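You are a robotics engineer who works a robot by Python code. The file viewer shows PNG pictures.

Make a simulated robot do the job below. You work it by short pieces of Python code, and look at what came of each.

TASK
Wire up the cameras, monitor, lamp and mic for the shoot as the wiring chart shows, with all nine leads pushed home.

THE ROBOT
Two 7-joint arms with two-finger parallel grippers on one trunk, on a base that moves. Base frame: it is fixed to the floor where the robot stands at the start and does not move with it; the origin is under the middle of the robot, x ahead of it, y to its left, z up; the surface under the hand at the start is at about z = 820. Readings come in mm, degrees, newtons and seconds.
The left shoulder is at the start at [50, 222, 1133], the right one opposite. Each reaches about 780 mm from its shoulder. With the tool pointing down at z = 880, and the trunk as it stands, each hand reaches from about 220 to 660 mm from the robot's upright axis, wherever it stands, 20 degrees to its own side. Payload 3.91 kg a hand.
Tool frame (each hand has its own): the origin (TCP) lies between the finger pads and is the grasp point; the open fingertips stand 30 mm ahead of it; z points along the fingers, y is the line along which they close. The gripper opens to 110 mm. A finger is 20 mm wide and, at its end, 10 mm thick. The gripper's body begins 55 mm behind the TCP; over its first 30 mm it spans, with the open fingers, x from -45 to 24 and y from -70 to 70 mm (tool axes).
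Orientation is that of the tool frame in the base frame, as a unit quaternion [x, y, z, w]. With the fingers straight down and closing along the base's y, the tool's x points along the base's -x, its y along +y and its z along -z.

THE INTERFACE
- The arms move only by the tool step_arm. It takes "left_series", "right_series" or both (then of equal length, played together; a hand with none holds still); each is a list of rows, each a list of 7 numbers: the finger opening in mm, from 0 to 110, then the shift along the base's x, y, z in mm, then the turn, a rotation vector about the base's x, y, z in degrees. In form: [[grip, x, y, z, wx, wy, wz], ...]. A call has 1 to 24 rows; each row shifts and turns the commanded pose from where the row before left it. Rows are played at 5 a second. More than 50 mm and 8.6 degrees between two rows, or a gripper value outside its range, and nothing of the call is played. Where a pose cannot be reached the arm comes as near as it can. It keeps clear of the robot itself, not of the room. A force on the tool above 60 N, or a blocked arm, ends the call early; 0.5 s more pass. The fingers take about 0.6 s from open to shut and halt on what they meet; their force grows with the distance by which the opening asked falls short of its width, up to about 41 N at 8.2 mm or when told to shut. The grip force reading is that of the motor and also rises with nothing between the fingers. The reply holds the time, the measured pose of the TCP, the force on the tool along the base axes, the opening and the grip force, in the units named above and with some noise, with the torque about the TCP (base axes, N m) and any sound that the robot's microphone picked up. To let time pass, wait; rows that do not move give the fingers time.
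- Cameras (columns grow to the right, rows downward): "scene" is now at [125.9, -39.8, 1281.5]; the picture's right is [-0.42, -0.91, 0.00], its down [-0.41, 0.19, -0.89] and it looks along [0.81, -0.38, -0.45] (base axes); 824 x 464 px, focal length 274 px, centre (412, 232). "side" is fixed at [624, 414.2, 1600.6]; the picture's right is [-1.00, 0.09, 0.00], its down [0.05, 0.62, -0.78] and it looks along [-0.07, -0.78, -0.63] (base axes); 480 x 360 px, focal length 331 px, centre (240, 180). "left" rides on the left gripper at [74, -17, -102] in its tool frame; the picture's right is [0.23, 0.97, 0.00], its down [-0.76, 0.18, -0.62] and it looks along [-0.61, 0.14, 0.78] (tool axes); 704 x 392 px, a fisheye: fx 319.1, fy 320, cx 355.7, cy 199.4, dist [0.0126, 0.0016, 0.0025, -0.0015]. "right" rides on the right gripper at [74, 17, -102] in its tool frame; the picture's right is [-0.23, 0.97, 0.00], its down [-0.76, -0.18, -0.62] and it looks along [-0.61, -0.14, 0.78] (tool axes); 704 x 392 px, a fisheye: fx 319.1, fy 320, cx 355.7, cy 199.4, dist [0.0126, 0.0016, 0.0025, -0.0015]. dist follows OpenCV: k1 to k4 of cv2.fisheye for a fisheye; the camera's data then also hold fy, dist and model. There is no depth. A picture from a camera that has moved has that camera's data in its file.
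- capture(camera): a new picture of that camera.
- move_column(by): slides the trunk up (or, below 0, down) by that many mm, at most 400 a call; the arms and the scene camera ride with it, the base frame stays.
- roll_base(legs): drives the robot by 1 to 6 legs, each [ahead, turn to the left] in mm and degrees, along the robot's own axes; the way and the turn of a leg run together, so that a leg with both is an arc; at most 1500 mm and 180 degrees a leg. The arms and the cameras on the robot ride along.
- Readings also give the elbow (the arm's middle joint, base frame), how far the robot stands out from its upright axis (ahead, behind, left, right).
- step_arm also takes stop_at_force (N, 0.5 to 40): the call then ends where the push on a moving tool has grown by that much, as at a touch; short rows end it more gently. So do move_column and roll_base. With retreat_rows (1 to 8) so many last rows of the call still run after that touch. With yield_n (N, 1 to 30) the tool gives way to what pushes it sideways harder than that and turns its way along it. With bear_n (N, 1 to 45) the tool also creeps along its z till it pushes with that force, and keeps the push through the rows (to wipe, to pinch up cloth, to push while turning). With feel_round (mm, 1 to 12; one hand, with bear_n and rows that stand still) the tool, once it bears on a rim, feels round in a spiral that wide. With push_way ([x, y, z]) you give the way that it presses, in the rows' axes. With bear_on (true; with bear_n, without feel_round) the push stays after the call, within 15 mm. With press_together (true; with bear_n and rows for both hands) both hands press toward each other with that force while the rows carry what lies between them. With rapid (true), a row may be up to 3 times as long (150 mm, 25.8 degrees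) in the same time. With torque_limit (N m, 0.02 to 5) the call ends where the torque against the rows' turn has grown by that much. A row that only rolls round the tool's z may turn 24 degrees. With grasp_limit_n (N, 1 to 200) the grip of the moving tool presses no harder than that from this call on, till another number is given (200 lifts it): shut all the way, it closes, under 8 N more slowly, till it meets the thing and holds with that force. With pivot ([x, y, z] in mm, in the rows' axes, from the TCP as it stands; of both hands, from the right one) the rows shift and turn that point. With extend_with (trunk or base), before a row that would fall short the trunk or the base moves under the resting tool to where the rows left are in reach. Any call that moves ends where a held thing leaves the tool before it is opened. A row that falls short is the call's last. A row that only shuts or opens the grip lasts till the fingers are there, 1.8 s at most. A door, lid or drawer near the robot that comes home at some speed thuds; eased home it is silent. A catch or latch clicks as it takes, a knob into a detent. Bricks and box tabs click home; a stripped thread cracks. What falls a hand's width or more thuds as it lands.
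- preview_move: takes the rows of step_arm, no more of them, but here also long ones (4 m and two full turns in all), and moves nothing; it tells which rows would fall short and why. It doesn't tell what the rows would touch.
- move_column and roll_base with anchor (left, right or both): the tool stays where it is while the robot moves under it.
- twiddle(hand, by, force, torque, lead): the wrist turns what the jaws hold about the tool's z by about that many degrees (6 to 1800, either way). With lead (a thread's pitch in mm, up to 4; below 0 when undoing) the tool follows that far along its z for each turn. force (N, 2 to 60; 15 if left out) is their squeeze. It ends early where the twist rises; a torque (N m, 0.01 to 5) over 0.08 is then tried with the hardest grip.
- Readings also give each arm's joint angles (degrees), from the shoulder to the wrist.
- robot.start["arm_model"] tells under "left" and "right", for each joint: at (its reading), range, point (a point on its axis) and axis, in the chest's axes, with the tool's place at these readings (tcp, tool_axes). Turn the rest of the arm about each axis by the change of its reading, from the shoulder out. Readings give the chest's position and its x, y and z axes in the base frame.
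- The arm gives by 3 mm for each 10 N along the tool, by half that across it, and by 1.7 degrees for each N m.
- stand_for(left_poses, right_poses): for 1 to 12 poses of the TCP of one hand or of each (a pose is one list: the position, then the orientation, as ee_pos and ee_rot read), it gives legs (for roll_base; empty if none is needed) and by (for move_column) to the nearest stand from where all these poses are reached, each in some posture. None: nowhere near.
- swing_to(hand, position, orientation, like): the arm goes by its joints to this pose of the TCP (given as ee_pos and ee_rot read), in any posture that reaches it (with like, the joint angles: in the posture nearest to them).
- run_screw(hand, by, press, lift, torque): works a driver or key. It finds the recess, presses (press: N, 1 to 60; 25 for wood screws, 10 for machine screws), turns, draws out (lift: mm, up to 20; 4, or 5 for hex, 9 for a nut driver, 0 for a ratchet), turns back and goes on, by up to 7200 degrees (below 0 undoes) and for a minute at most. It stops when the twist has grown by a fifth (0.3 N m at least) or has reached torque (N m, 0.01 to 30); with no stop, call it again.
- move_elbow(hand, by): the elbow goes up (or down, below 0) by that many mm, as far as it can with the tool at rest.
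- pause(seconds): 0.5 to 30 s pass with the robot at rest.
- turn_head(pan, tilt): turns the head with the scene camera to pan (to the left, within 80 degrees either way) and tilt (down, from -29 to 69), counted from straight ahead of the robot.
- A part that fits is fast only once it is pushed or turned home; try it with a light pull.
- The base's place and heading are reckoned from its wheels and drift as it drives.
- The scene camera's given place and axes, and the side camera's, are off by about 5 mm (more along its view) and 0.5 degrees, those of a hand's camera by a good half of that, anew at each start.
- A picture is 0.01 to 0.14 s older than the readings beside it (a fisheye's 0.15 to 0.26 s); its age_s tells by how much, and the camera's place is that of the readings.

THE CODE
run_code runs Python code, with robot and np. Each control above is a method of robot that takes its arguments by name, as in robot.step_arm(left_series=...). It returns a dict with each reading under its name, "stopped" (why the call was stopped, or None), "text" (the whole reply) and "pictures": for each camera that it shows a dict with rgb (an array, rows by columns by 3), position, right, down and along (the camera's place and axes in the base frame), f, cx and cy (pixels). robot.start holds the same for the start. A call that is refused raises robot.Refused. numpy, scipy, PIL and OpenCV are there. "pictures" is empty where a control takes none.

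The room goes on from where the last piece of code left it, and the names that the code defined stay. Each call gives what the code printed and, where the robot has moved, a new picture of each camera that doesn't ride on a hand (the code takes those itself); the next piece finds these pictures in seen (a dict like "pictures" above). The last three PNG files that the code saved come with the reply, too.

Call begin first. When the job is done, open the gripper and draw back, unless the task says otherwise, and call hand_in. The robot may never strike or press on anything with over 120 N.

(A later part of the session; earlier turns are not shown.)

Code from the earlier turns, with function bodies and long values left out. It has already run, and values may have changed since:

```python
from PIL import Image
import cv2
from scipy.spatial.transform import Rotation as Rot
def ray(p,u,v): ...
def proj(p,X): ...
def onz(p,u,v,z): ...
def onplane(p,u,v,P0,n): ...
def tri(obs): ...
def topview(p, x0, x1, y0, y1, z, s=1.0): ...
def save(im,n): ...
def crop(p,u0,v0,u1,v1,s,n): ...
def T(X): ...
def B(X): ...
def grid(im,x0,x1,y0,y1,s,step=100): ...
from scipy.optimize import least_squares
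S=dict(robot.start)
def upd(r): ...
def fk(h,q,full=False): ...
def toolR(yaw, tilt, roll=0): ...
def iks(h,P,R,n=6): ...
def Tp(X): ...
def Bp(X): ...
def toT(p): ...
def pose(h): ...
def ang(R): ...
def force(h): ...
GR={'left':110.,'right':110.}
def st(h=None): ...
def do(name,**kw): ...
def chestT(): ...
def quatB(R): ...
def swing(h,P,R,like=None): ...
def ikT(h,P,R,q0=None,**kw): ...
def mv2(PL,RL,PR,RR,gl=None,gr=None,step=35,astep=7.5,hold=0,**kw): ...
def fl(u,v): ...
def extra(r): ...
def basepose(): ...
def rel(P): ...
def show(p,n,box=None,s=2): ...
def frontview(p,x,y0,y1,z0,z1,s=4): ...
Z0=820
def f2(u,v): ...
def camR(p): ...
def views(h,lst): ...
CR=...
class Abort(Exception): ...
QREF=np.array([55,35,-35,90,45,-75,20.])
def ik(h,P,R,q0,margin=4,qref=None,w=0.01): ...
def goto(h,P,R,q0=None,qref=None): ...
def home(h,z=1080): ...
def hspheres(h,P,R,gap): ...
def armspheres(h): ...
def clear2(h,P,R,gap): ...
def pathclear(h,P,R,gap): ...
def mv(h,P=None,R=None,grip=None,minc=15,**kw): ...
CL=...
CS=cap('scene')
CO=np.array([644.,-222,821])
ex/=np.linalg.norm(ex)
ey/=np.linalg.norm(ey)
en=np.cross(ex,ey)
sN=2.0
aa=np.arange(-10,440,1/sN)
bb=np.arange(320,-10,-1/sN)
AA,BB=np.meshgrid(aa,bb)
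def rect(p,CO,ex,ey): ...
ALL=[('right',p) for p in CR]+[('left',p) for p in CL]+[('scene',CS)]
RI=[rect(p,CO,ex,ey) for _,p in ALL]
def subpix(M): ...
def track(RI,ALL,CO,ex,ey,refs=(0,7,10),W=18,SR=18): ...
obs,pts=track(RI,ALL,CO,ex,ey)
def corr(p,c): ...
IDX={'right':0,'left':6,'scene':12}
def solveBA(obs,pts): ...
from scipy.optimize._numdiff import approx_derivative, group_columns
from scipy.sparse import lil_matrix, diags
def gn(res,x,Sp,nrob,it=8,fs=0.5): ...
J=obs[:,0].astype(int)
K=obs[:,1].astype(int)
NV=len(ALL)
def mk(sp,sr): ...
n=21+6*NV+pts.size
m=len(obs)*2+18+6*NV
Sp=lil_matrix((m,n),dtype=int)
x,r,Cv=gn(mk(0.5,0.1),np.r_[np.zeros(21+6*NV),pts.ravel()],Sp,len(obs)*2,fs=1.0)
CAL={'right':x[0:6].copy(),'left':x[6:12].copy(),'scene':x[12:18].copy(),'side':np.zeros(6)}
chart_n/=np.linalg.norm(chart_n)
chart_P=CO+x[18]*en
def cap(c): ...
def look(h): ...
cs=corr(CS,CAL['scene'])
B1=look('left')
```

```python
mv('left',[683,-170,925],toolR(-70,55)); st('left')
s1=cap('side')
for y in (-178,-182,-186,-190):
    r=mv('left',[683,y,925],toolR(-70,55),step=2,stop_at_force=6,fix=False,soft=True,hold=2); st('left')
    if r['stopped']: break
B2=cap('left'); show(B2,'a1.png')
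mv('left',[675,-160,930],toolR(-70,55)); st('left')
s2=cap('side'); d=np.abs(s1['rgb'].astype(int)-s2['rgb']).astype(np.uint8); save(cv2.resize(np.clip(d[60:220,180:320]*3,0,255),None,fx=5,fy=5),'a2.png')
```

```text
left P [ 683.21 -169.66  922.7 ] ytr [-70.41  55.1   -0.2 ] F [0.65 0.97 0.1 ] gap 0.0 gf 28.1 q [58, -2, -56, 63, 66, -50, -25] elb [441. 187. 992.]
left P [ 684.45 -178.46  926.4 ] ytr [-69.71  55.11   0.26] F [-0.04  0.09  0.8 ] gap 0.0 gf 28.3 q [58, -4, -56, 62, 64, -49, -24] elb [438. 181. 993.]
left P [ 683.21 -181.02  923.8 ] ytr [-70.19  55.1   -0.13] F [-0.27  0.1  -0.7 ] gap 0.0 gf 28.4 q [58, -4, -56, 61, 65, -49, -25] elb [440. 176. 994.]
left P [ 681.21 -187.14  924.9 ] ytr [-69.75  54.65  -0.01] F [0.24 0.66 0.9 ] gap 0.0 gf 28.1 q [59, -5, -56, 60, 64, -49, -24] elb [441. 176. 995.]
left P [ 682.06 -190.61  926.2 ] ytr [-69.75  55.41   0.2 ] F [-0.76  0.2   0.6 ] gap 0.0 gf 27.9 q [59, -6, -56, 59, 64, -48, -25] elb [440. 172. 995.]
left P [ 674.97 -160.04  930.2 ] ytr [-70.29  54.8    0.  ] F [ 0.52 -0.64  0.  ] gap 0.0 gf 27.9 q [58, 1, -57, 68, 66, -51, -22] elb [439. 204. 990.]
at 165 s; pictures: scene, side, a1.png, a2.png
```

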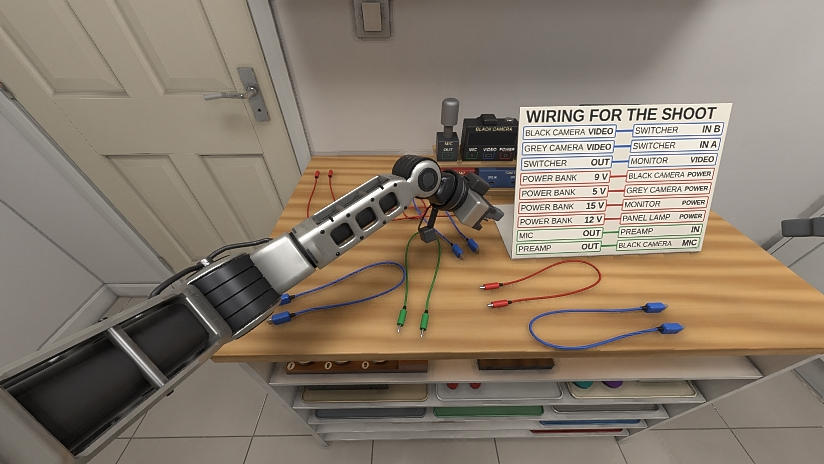

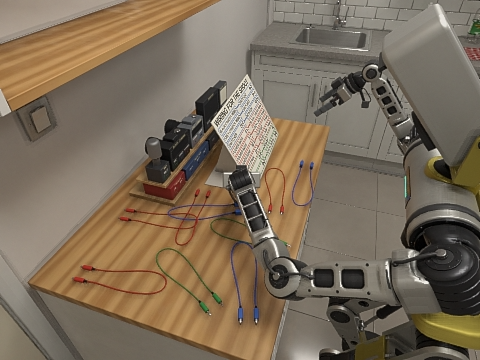

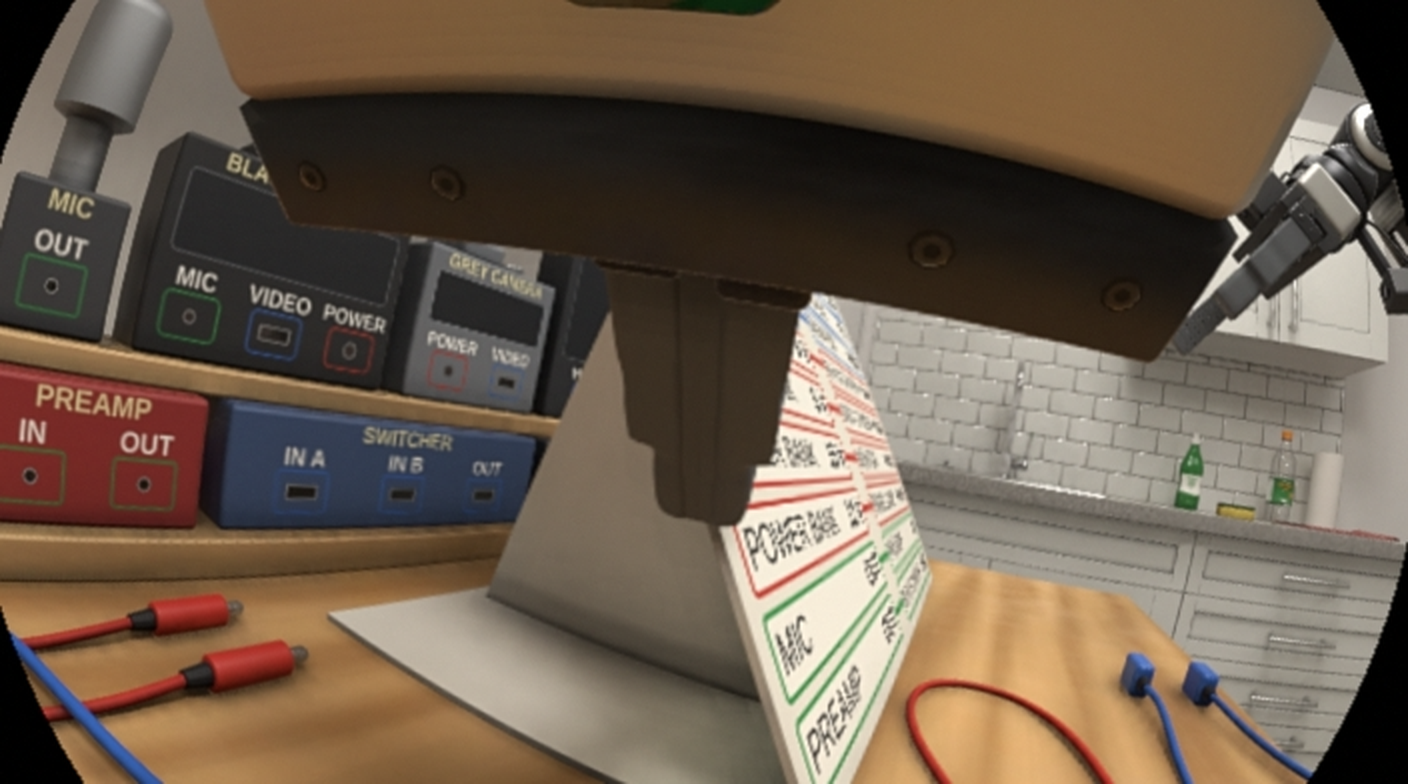

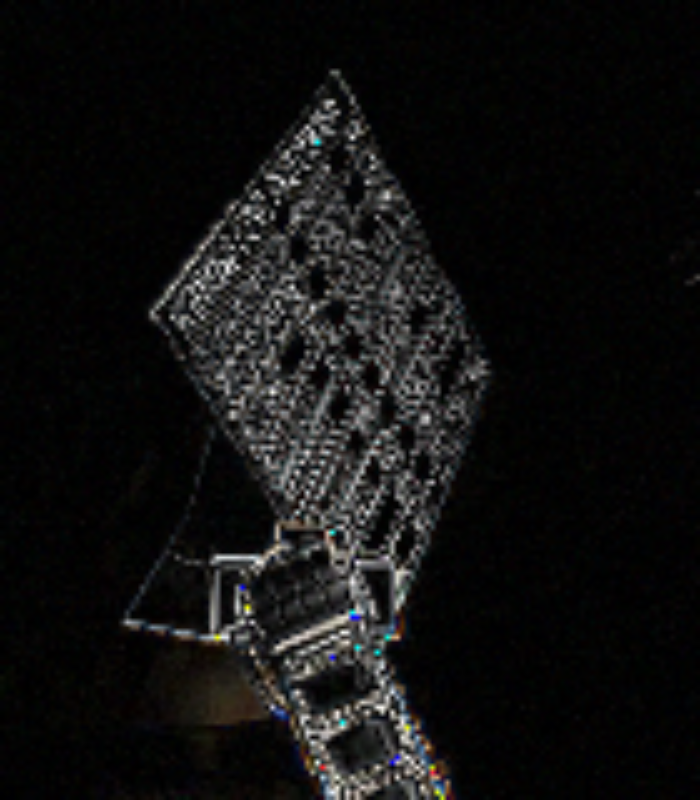

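```python
mv('left',[600,0,1000],toolR(-40,45),grip=50)
def tuck(h):
    sg=1 if h=='left' else -1
    b,hd=basepose()
    return goto(h,rel([380,sg*300,1130]),toolR(hd-sg*20,45))
tuck('left'); mv('right',grip=50); tuck('right'); st()
do('pause',seconds=0.5); S0=cap('scene')
print('edge',onz(S0,260,355,820),onz(S0,700,352,820))
save(grid(topview(S0,400,1200,-900,400,Z0+4),400,1200,-900,400,1),'t1.png')
```

```text
left P [ 509.92  291.41 1130.5 ] ytr [-20.84  44.81  -0.07] F [ 1.09  0.51 -0.1 ] gap 49.7 gf 0.0 q [52, 94, -21, 133, 96, -69, 25] elb [ 187.  515. 1161.]
right P [ 503.6  -308.58 1129.8 ] ytr [19.81 44.96  0.04] F [-0.21  0.68  0.4 ] gap 49.9 gf 0.1 q [52, 97, -22, 133, 97, -66, 23] elb [ 163. -520. 1167.]
base [127.79  -4.07] -0.6 out [416.0, 293.0, 585.0, 585.0] chest [ 129.48   -1.52 1135.  ] travel [-380.0, 103.0] t 174.0
edge [443.02 231.12 820.  ] [ 447.65 -468.13  820.  ]
at 175 s; pictures: scene, side, t1.png
```

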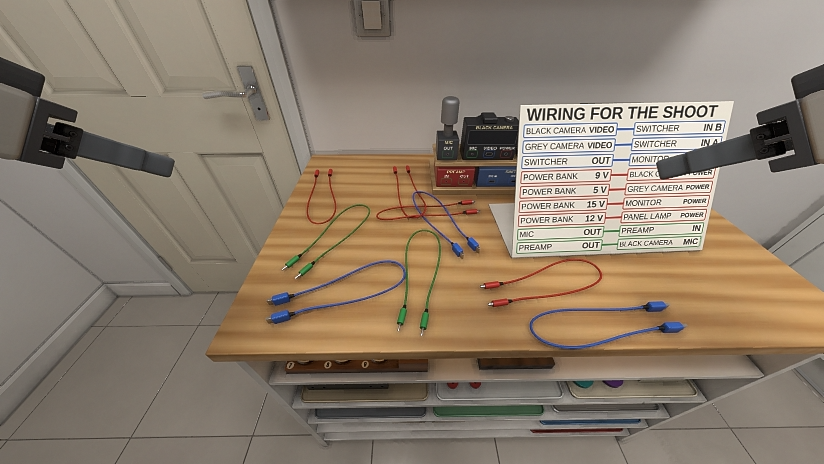

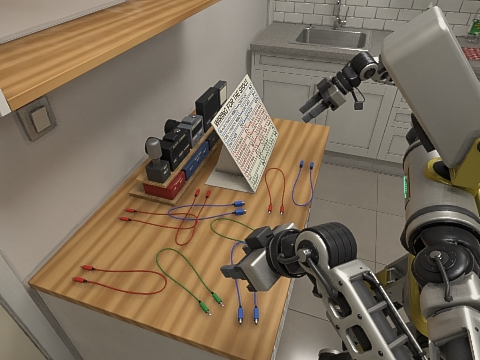

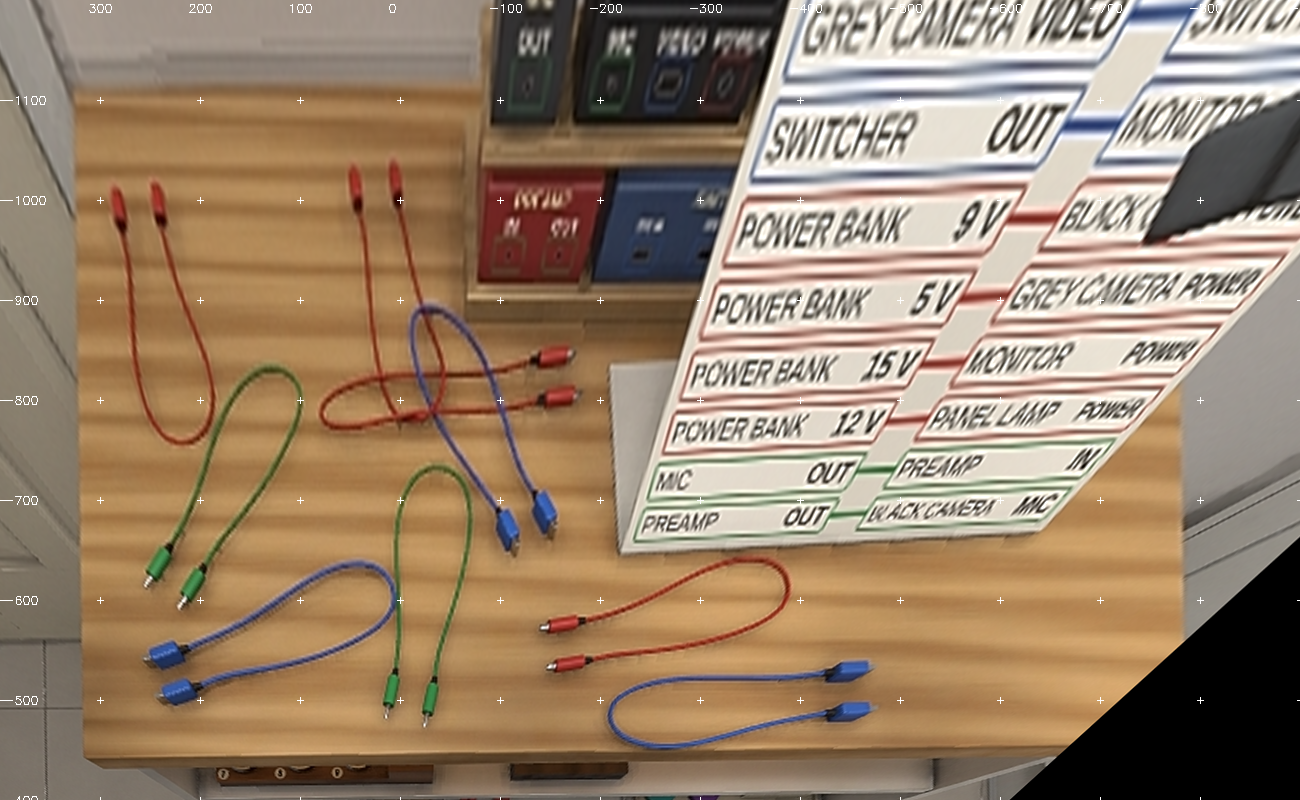

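```python
def marks(p,pts,n,box=None,s=2):
    im=Image.fromarray(p['rgb'][::-1,::-1] if p.get('model') else p['rgb'])
    if box is None: box=(0,0,im.width,im.height)
    im=np.array(im.crop(box).resize((int((box[2]-box[0])*s),int((box[3]-box[1])*s)),Image.LANCZOS))
    for X in pts:
        u,v=proj(p,X)
        if p.get('model'): u,v=703-u,391-v
        cv2.drawMarker(im,(int(round((u+.5-box[0])*s-.5)),int(round((v+.5-box[1])*s-.5))),(255,255,0),cv2.MARKER_CROSS,9,1)
    save(im,n)
def tipdrop(t): return 30*np.cos(np.radians(t))+10*abs(np.sin(np.radians(t)))
for yaw,tl in((65,0),(25,0),(-115,0),(-155,0)):
    for P in([830,132,851],[725,30,860]): print(yaw,P,ikT('left',P,toolR(yaw,tl),QREF))
# strand pinch, hand tilted
for P,yaw,tl in(([790,103,850],-10,25),([700,40,860],-50,25),([745,225,850],-60,0),([790,265,850],0,25)): print(P,ikT('left',P,toolR(yaw,tl),QREF))
```

```text
65 [830, 132, 851] (array([ 77.92,  -4.54, -40.99,   7.83,  38.66, -71.92,  75.41]), np.float64(50.517677009959336))
65 [725, 30, 860] (array([ 73.  , -10.25, -47.18,  23.18,  41.76, -90.36,  92.19]), np.float64(0.008762954217331018))
25 [830, 132, 851] (array([ 78.64,  -3.9 , -55.15,   7.82,  52.65, -71.21,  36.13]), np.float64(50.52334313406512))
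25 [725, 30, 860] (array([ 73.03, -10.22, -47.35,  23.18,  41.93, -90.34,  52.22]), np.float64(0.008890169765724966))
-115 [830, 132, 851] (array([  79.38,   -3.51,  -67.53,    7.81,   64.91,  -70.46, -103.4 ]), np.float64(50.58002549576885))
-115 [725, 30, 860] (array([ 73.16, -10.19, -47.9 ,  23.05,  42.51, -90.21, -87.74]), np.float64(0.009423531185254377))
-155 [830, 132, 851] (array([  80.2 ,   -3.28,  -80.31,    7.79,   77.64,  -69.62, -143.11]), np.float64(50.57547616511577))
-155 [725, 30, 860] (array([  73.18,  -10.17,  -48.07,   23.05,   42.69,  -90.18, -127.71]), np.float64(0.009555028439432853))
[790, 103, 850] (array([ 62.57,   7.89, -49.45,  48.29,  37.68, -71.6 ,  19.76]), np.float64(0.002220154719776107))
[700, 40, 860] (array([ 55.65,  15.66, -52.01,  73.82,  52.91, -77.98,  -7.29]), np.float64(0.0011945471839509595))
[745, 225, 850] (array([ 68.4 ,  13.12, -44.33,  34.44,  45.25, -92.72, -47.98]), np.float64(0.0029524663579461345))
[790, 265, 850] (array([ 58.73,  23.8 , -41.95,  53.14,  40.43, -72.28,  15.68]), np.float64(0.0008559629355650373))
at 175 s; pictures: none, as the robot has not moved
```

```python
def zt(R): return R[:,2]
def tipTCP(X,R,d=25):  # TCP so that the point d ahead of it is X
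    return np.array(X,float)-d*R[:,2]
R=toolR(-22,20)
goto('left',[700,130,980],R); mv('left',[745,118,900],R,grip=26)
p=look('left'); marks(p,[[760,112,822],[790,265,822]],'a1.png')
save(grid(topview(p,650,900,0,320,822,3),650,900,0,320,3,50),'t1.png')
```

```text
at 180 s; pictures: scene, side, a1.png, t1.png
```

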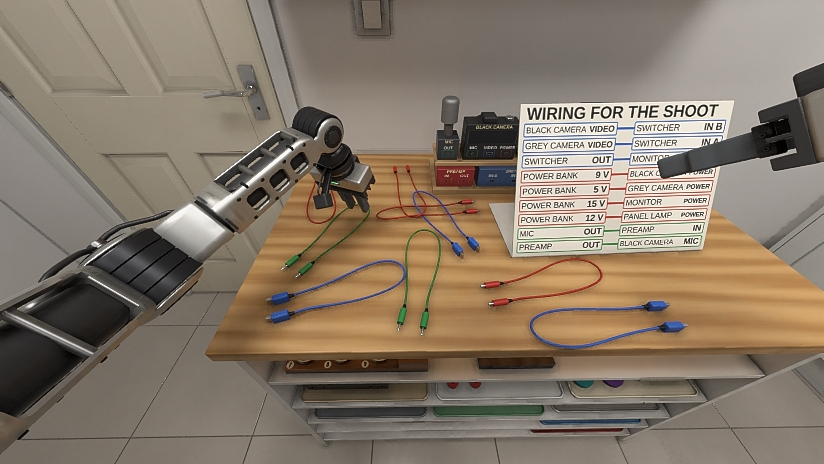

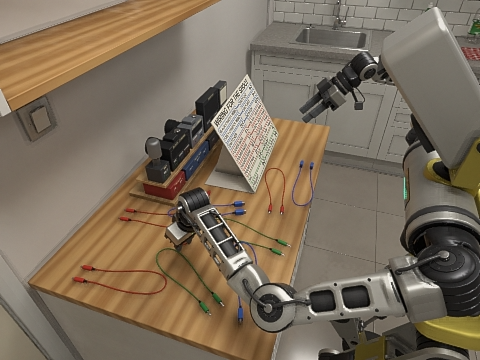

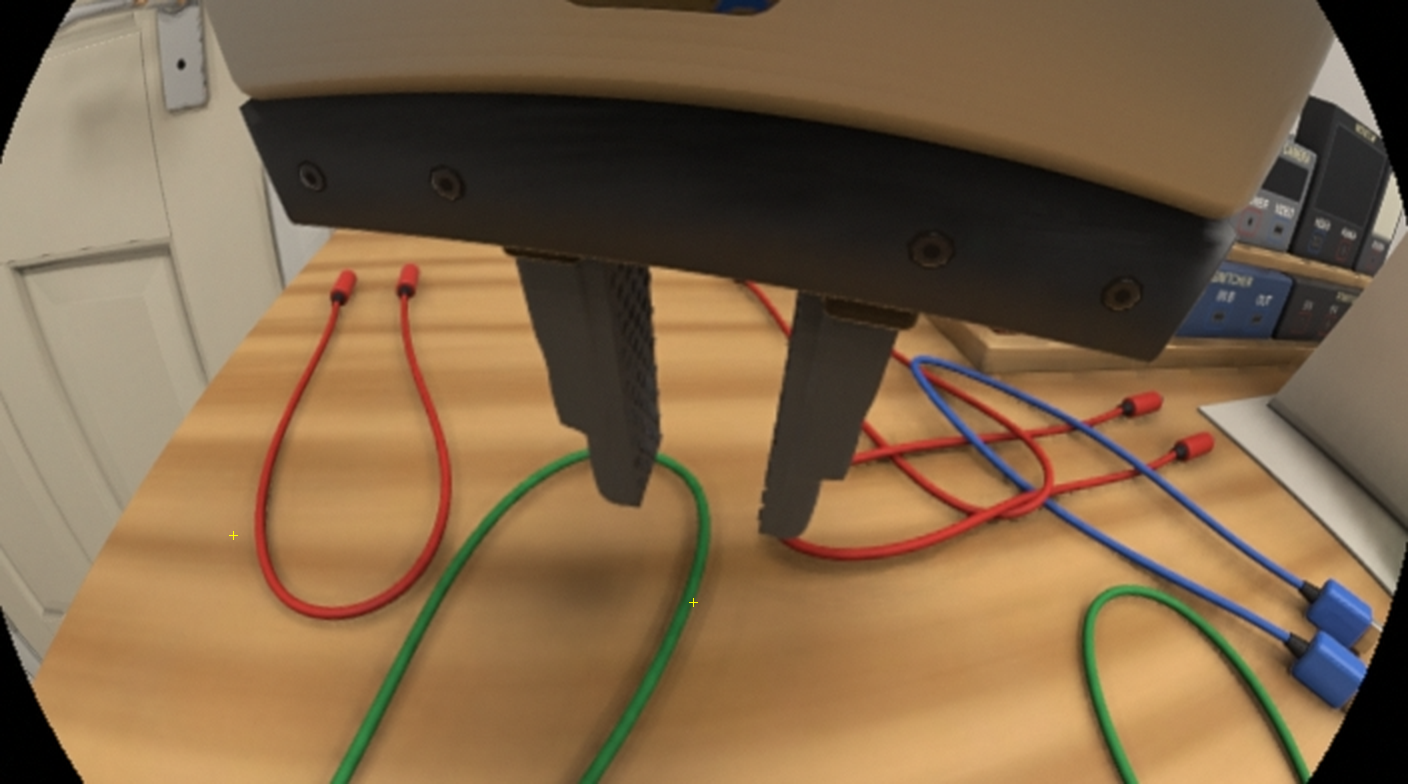

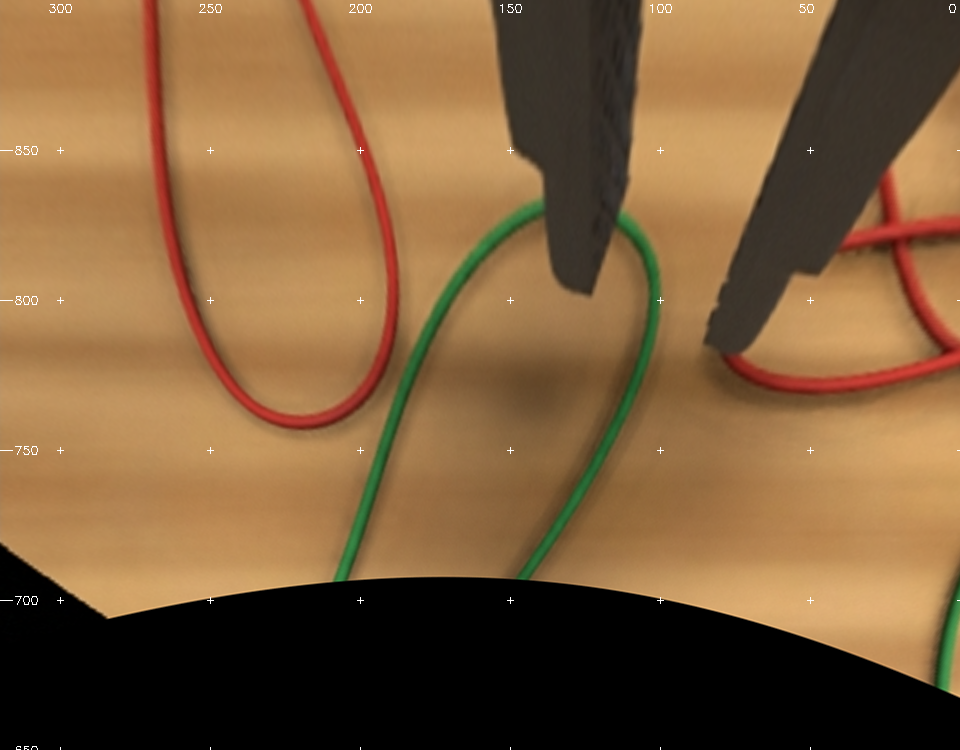

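```python
def grip(h,g,hold=2,**kw):
    GR[h]=float(g); return do('step_arm',**{h+'_series':[[GR[h],0,0,0,0,0,0]]*(1+hold)},**kw)
mv('left',[758,115,865],R); mv('left',[758,115,852.3],R,step=5,hold=2); st('left')
grip('left',0); st('left')
p=cap('left'); show(p,'a1.png')
mv('left',[758,115,862],R,fix=False)
mv('left',[688,82,862],toolR(-62,20),step=15,astep=5); st('left')
p=look('left'); show(p,'a2.png')
```

```text
left P [758.2  116.99 851.  ] ytr [-22.24  20.11  -0.26] F [0.42 0.53 0.  ] gap 26.0 gf 0.3 q [61, 14, -51, 58, 47, -78, 9] elb [ 446.  275. 1005.]
left P [758.05 116.59 851.  ] ytr [-22.07  20.05  -0.19] F [ 0.64  0.52 -1.  ] gap 2.7 gf 41.6 q [61, 14, -51, 58, 46, -78, 9] elb [ 446.  275. 1005.]
left P [687.18  81.89 861.4 ] ytr [-61.84  19.97   0.18] F [-0.07 -0.8  -0.4 ] gap 2.4 gf 40.4 q [57, 21, -52, 75, 60, -84, -22] elb [427. 311. 990.]
at 188 s; pictures: scene, side, a1.png, a2.png
```

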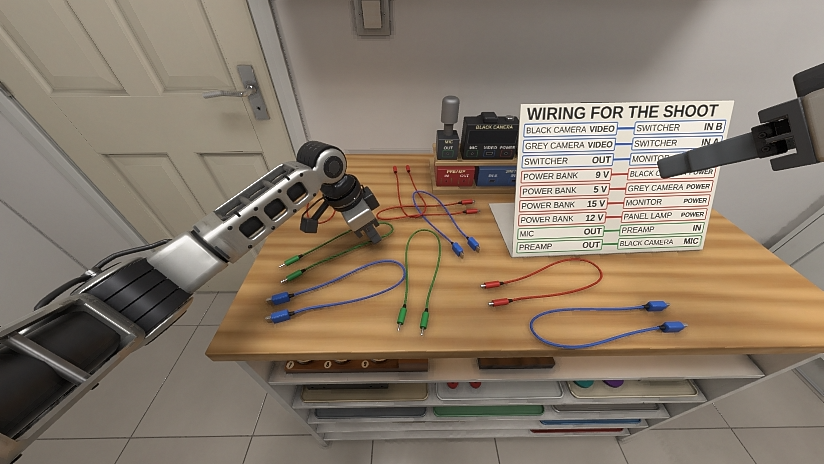

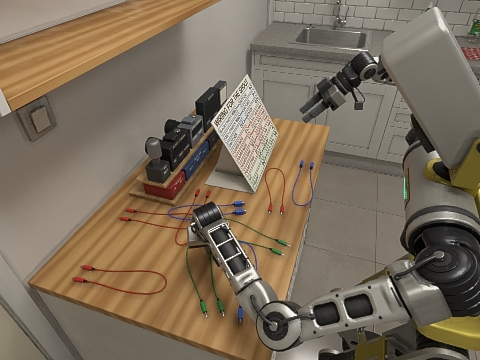

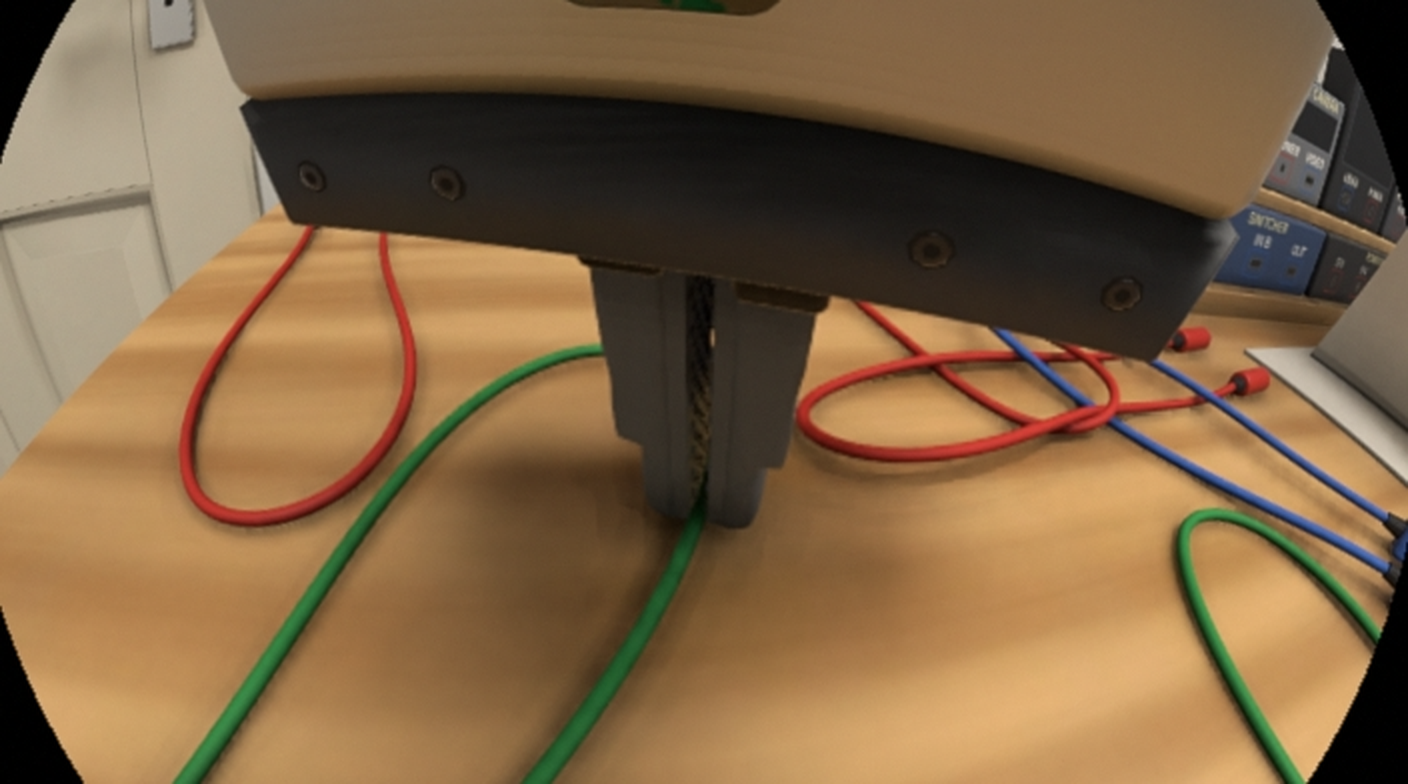

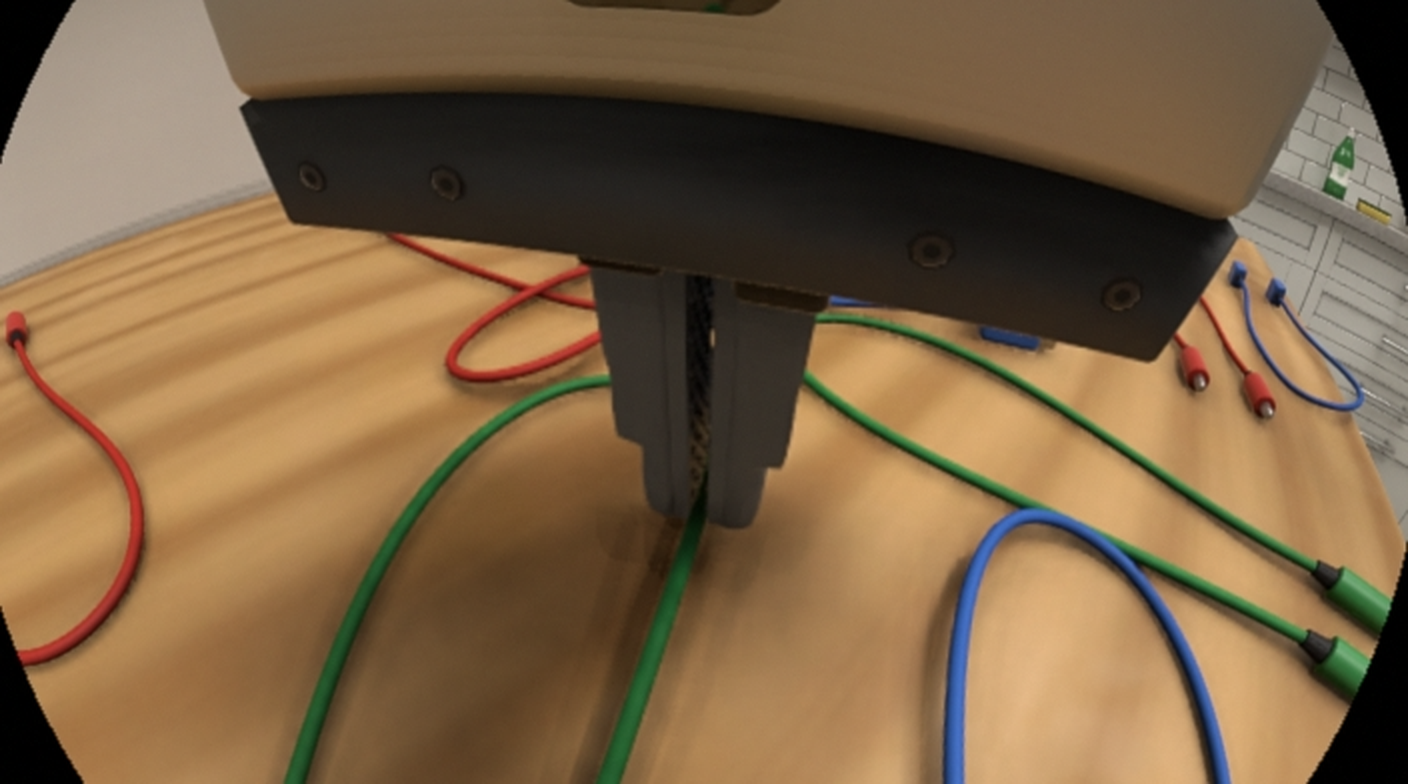

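```python
mv('left',[688,82,854],toolR(-62,20),step=5,fix=False); grip('left',20); mv('left',[688,82,910],fix=False)
R=toolR(-90,0)
mv('left',[720,215,920],toolR(-60,10)); st('left')
print(ikT('left',[757,220,851],toolR(-90,0)),ikT('left',[757,220,1130],toolR(-90,0)),ikT('left',[757,220,1130],toolR(-90,0,-20)))
p=look('left'); save(grid(topview(p,600,900,-20,320,822,3),600,900,-20,320,3,50),'t1.png')
```

```text
left P [720.6  214.65 918.7 ] ytr [-60.1    9.91   0.23] F [0.99 0.24 0.2 ] gap 20.5 gf 0.0 q [68, 27, -49, 62, 63, -97, -35] elb [ 438.  340. 1040.]
(array([ 72.17,   8.76, -43.01,  24.16,  43.11, -89.76, -81.52]), np.float64(0.005505889906495891)) (array([ 106.22,    3.81,  -57.9 ,    7.8 ,   58.79, -107.64,  -86.47]), np.float64(11.095814394271988)) (array([ 110.38,    2.96, -143.  ,    8.09,  143.76, -111.  ,  -87.32]), np.float64(54.30970521482227))
at 193 s; pictures: scene, side, t1.png
```

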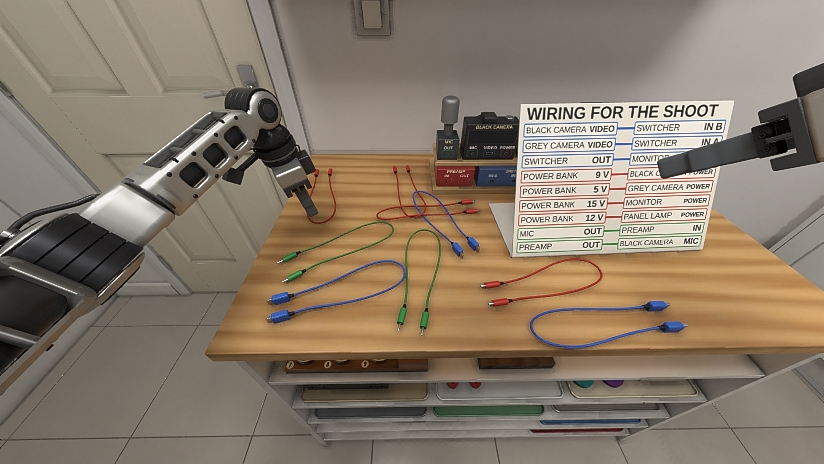

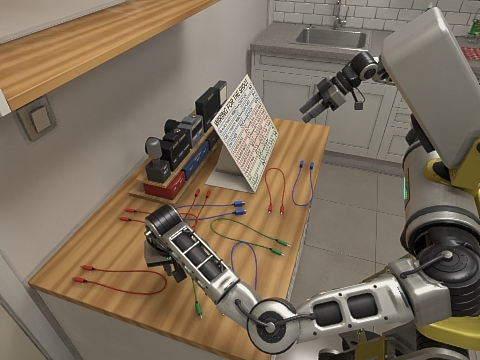

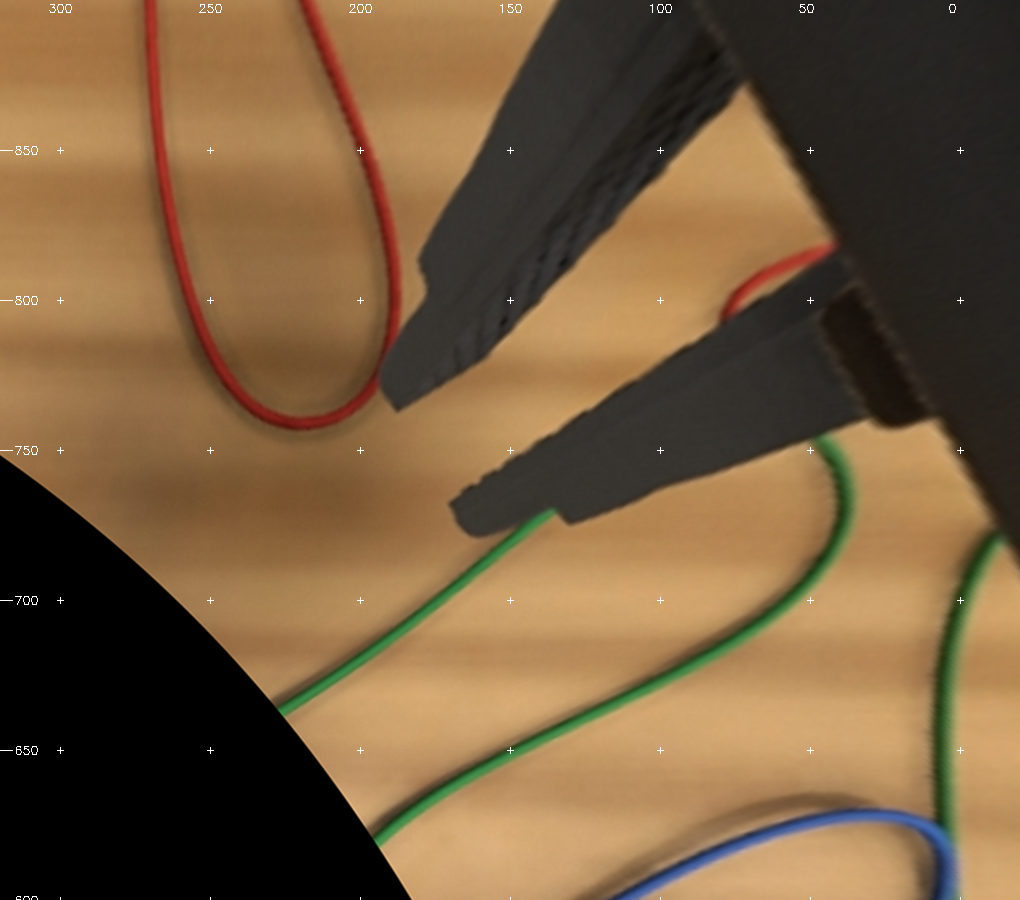

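```python
R=toolR(-90,0)
mv('left',[759,220,875],R,grip=24); mv('left',[759,220,851.3],R,step=6,hold=2); st('left')
grip('left',0); st('left')
mv('left',[750,220,950],R,step=20); st('left')
s=cap('side'); show(s,'a2.png',(40,150,280,330),5)
p=cap('left'); show(p,'a1.png')
```

```text
left P [759.45 220.3  851.1 ] ytr [-90.32   0.07  -0.32] F [-0.63 -0.3   0.7 ] gap 23.8 gf 0.1 q [76, 8, -58, 18, 58, -86, -83] elb [ 473.  244. 1074.]
left P [759.4  220.17 851.2 ] ytr [-90.32   0.07  -0.32] F [-0.25 -0.89  0.2 ] gap 2.9 gf 41.1 q [76, 8, -58, 18, 58, -86, -83] elb [ 473.  244. 1074.]
left P [749.74 220.07 950.4 ] ytr [-89.81  -0.1    0.06] F [-0.71  0.33 -0.7 ] gap 2.8 gf 41.3 q [82, 17, -60, 38, 63, -100, -72] elb [ 471.  289. 1099.]
at 202 s; pictures: scene, side, a2.png, a1.png
```

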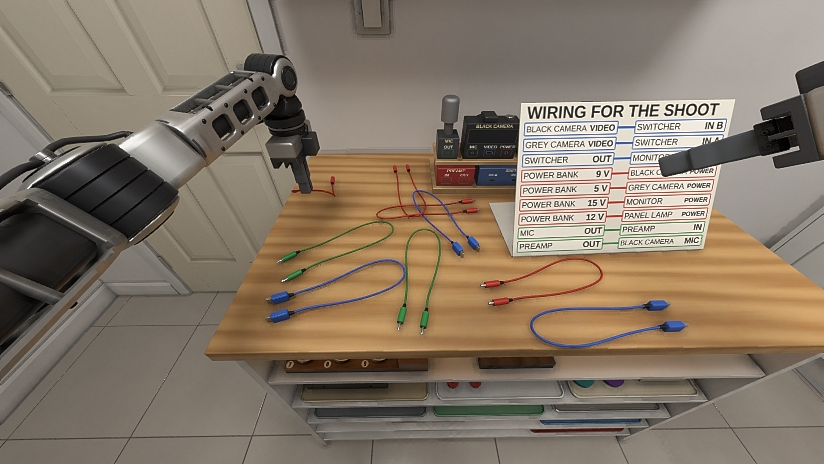

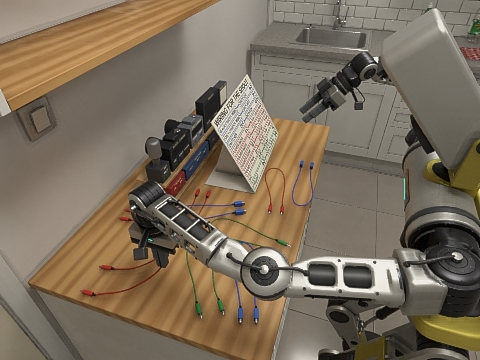

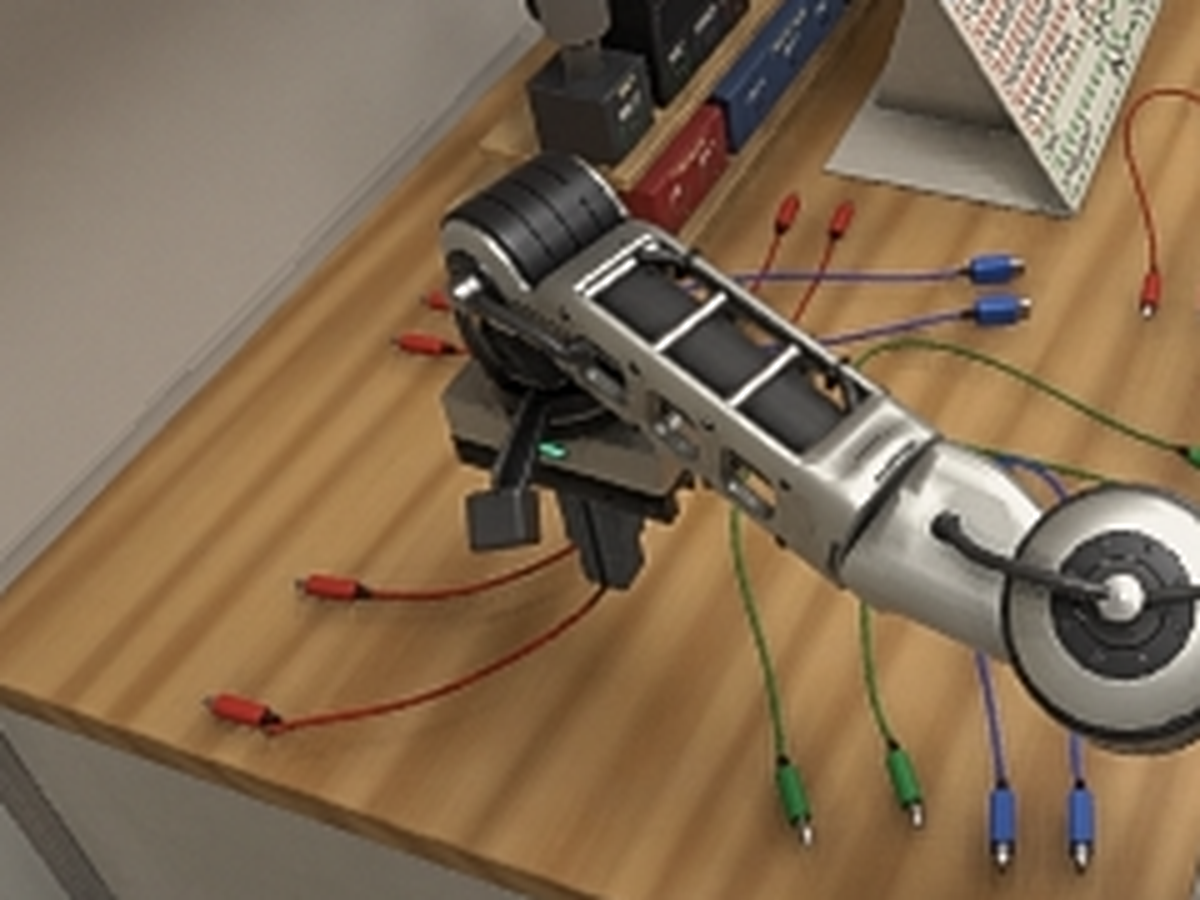

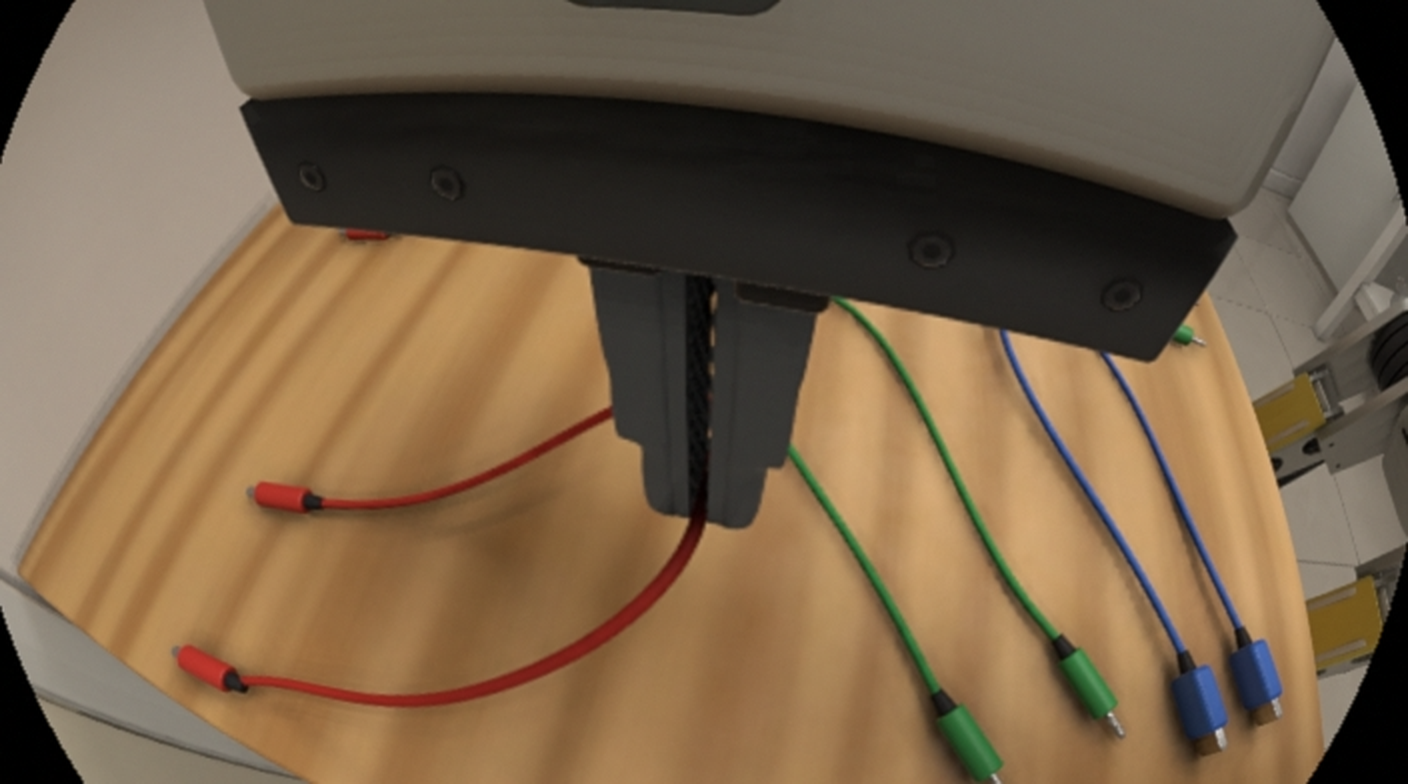

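```python
mv('left',[760,150,1020],toolR(-90,0,15),step=15)
do('move_column',by=70); st('left')
mv('left',[760,170,1170],toolR(-80,0,38),step=15); do('pause',seconds=1.5); st('left')
s=cap('side'); show(s,'a2.png',(40,100,320,330),4)
p=cap('left'); show(p,'a1.png')
```

```text
left P [ 760.46  150.7  1088.5 ] ytr [-90.25  -0.28  15.01] F [-0.06 -0.58 -0.7 ] gap 2.6 gf 41.2 q [83, 16, -58, 56, 58, -98, -59] elb [ 473.  287. 1181.]
left P [ 758.86  170.92 1169.8 ] ytr [-80.2   -0.22  37.78] F [-0.12  0.5   0.  ] gap 2.3 gf 40.8 q [84, 25, -57, 78, 45, -95, -41] elb [ 459.  328. 1190.]
at 214 s; pictures: scene, side, a2.png, a1.png
```

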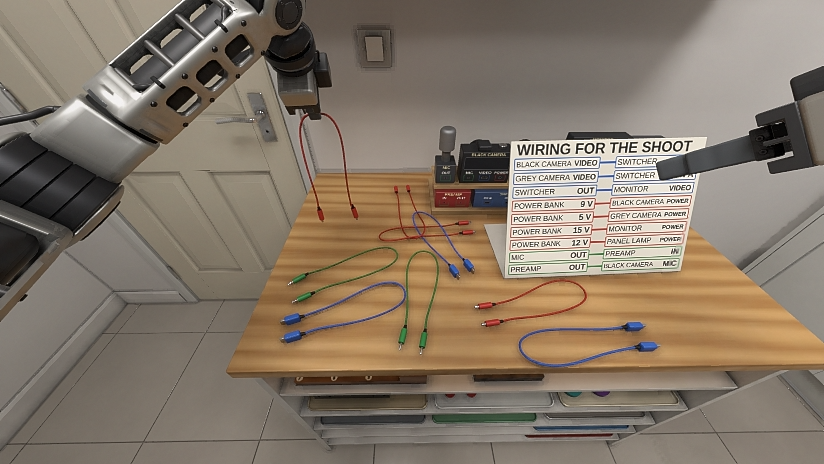

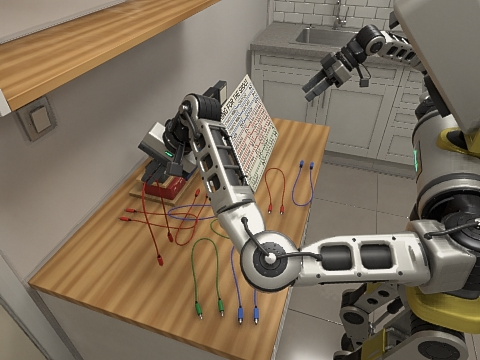

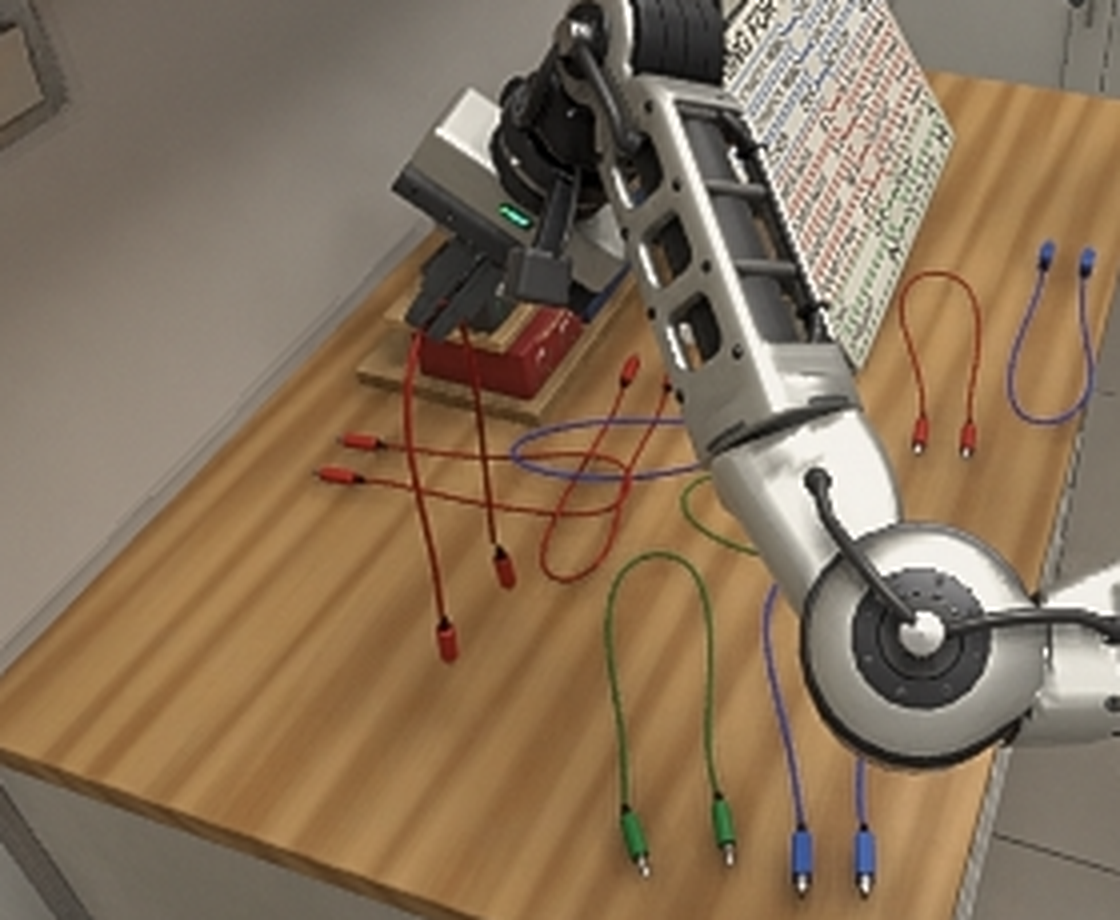

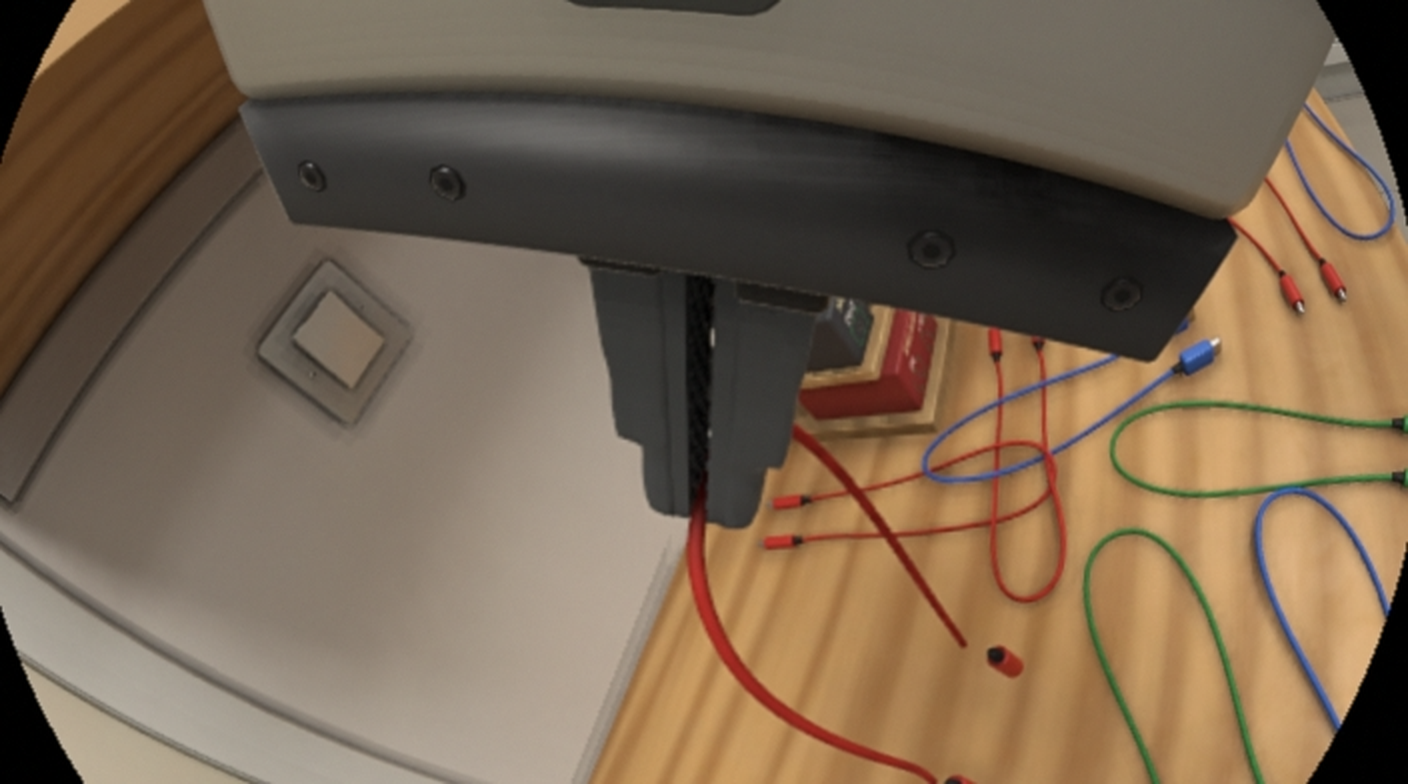

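```python
mv('left',[580,170,1195],toolR(-80,0,38),step=12)
b,hd=basepose(); print(b,hd)
do('roll_base',legs=[[0,-90-hd],[180,0],[0,35]]); do('pause',seconds=1.5)
do('turn_head',pan=25,tilt=42); st()
```

```text
[127.79  -4.07   0.  ] -0.6000000000000014
left P [ 512.73 -460.45 1193.6 ] ytr [-136.07    0.48   38.28] F [ 0.55  0.48 -0.3 ] gap 3.1 gf 41.3 q [97, 45, -69, 122, 69, -106, -11] elb [ 621. -182. 1243.]
right P [  73.89 -663.87 1200.5 ] ytr [-37.18  44.84  -0.15] F [-0.01 -0.22 -0.4 ] gap 49.9 gf 0.1 q [52, 97, -22, 133, 96, -66, 24] elb [-290. -495. 1239.]
base [ 119.71 -181.95] -57.1 out [477.0, 293.0, 486.0, 585.0] chest [ 121.18 -180.61 1207.2 ] travel [-449.0, 34.0] t 234.0
at 234 s; pictures: scene, side
```

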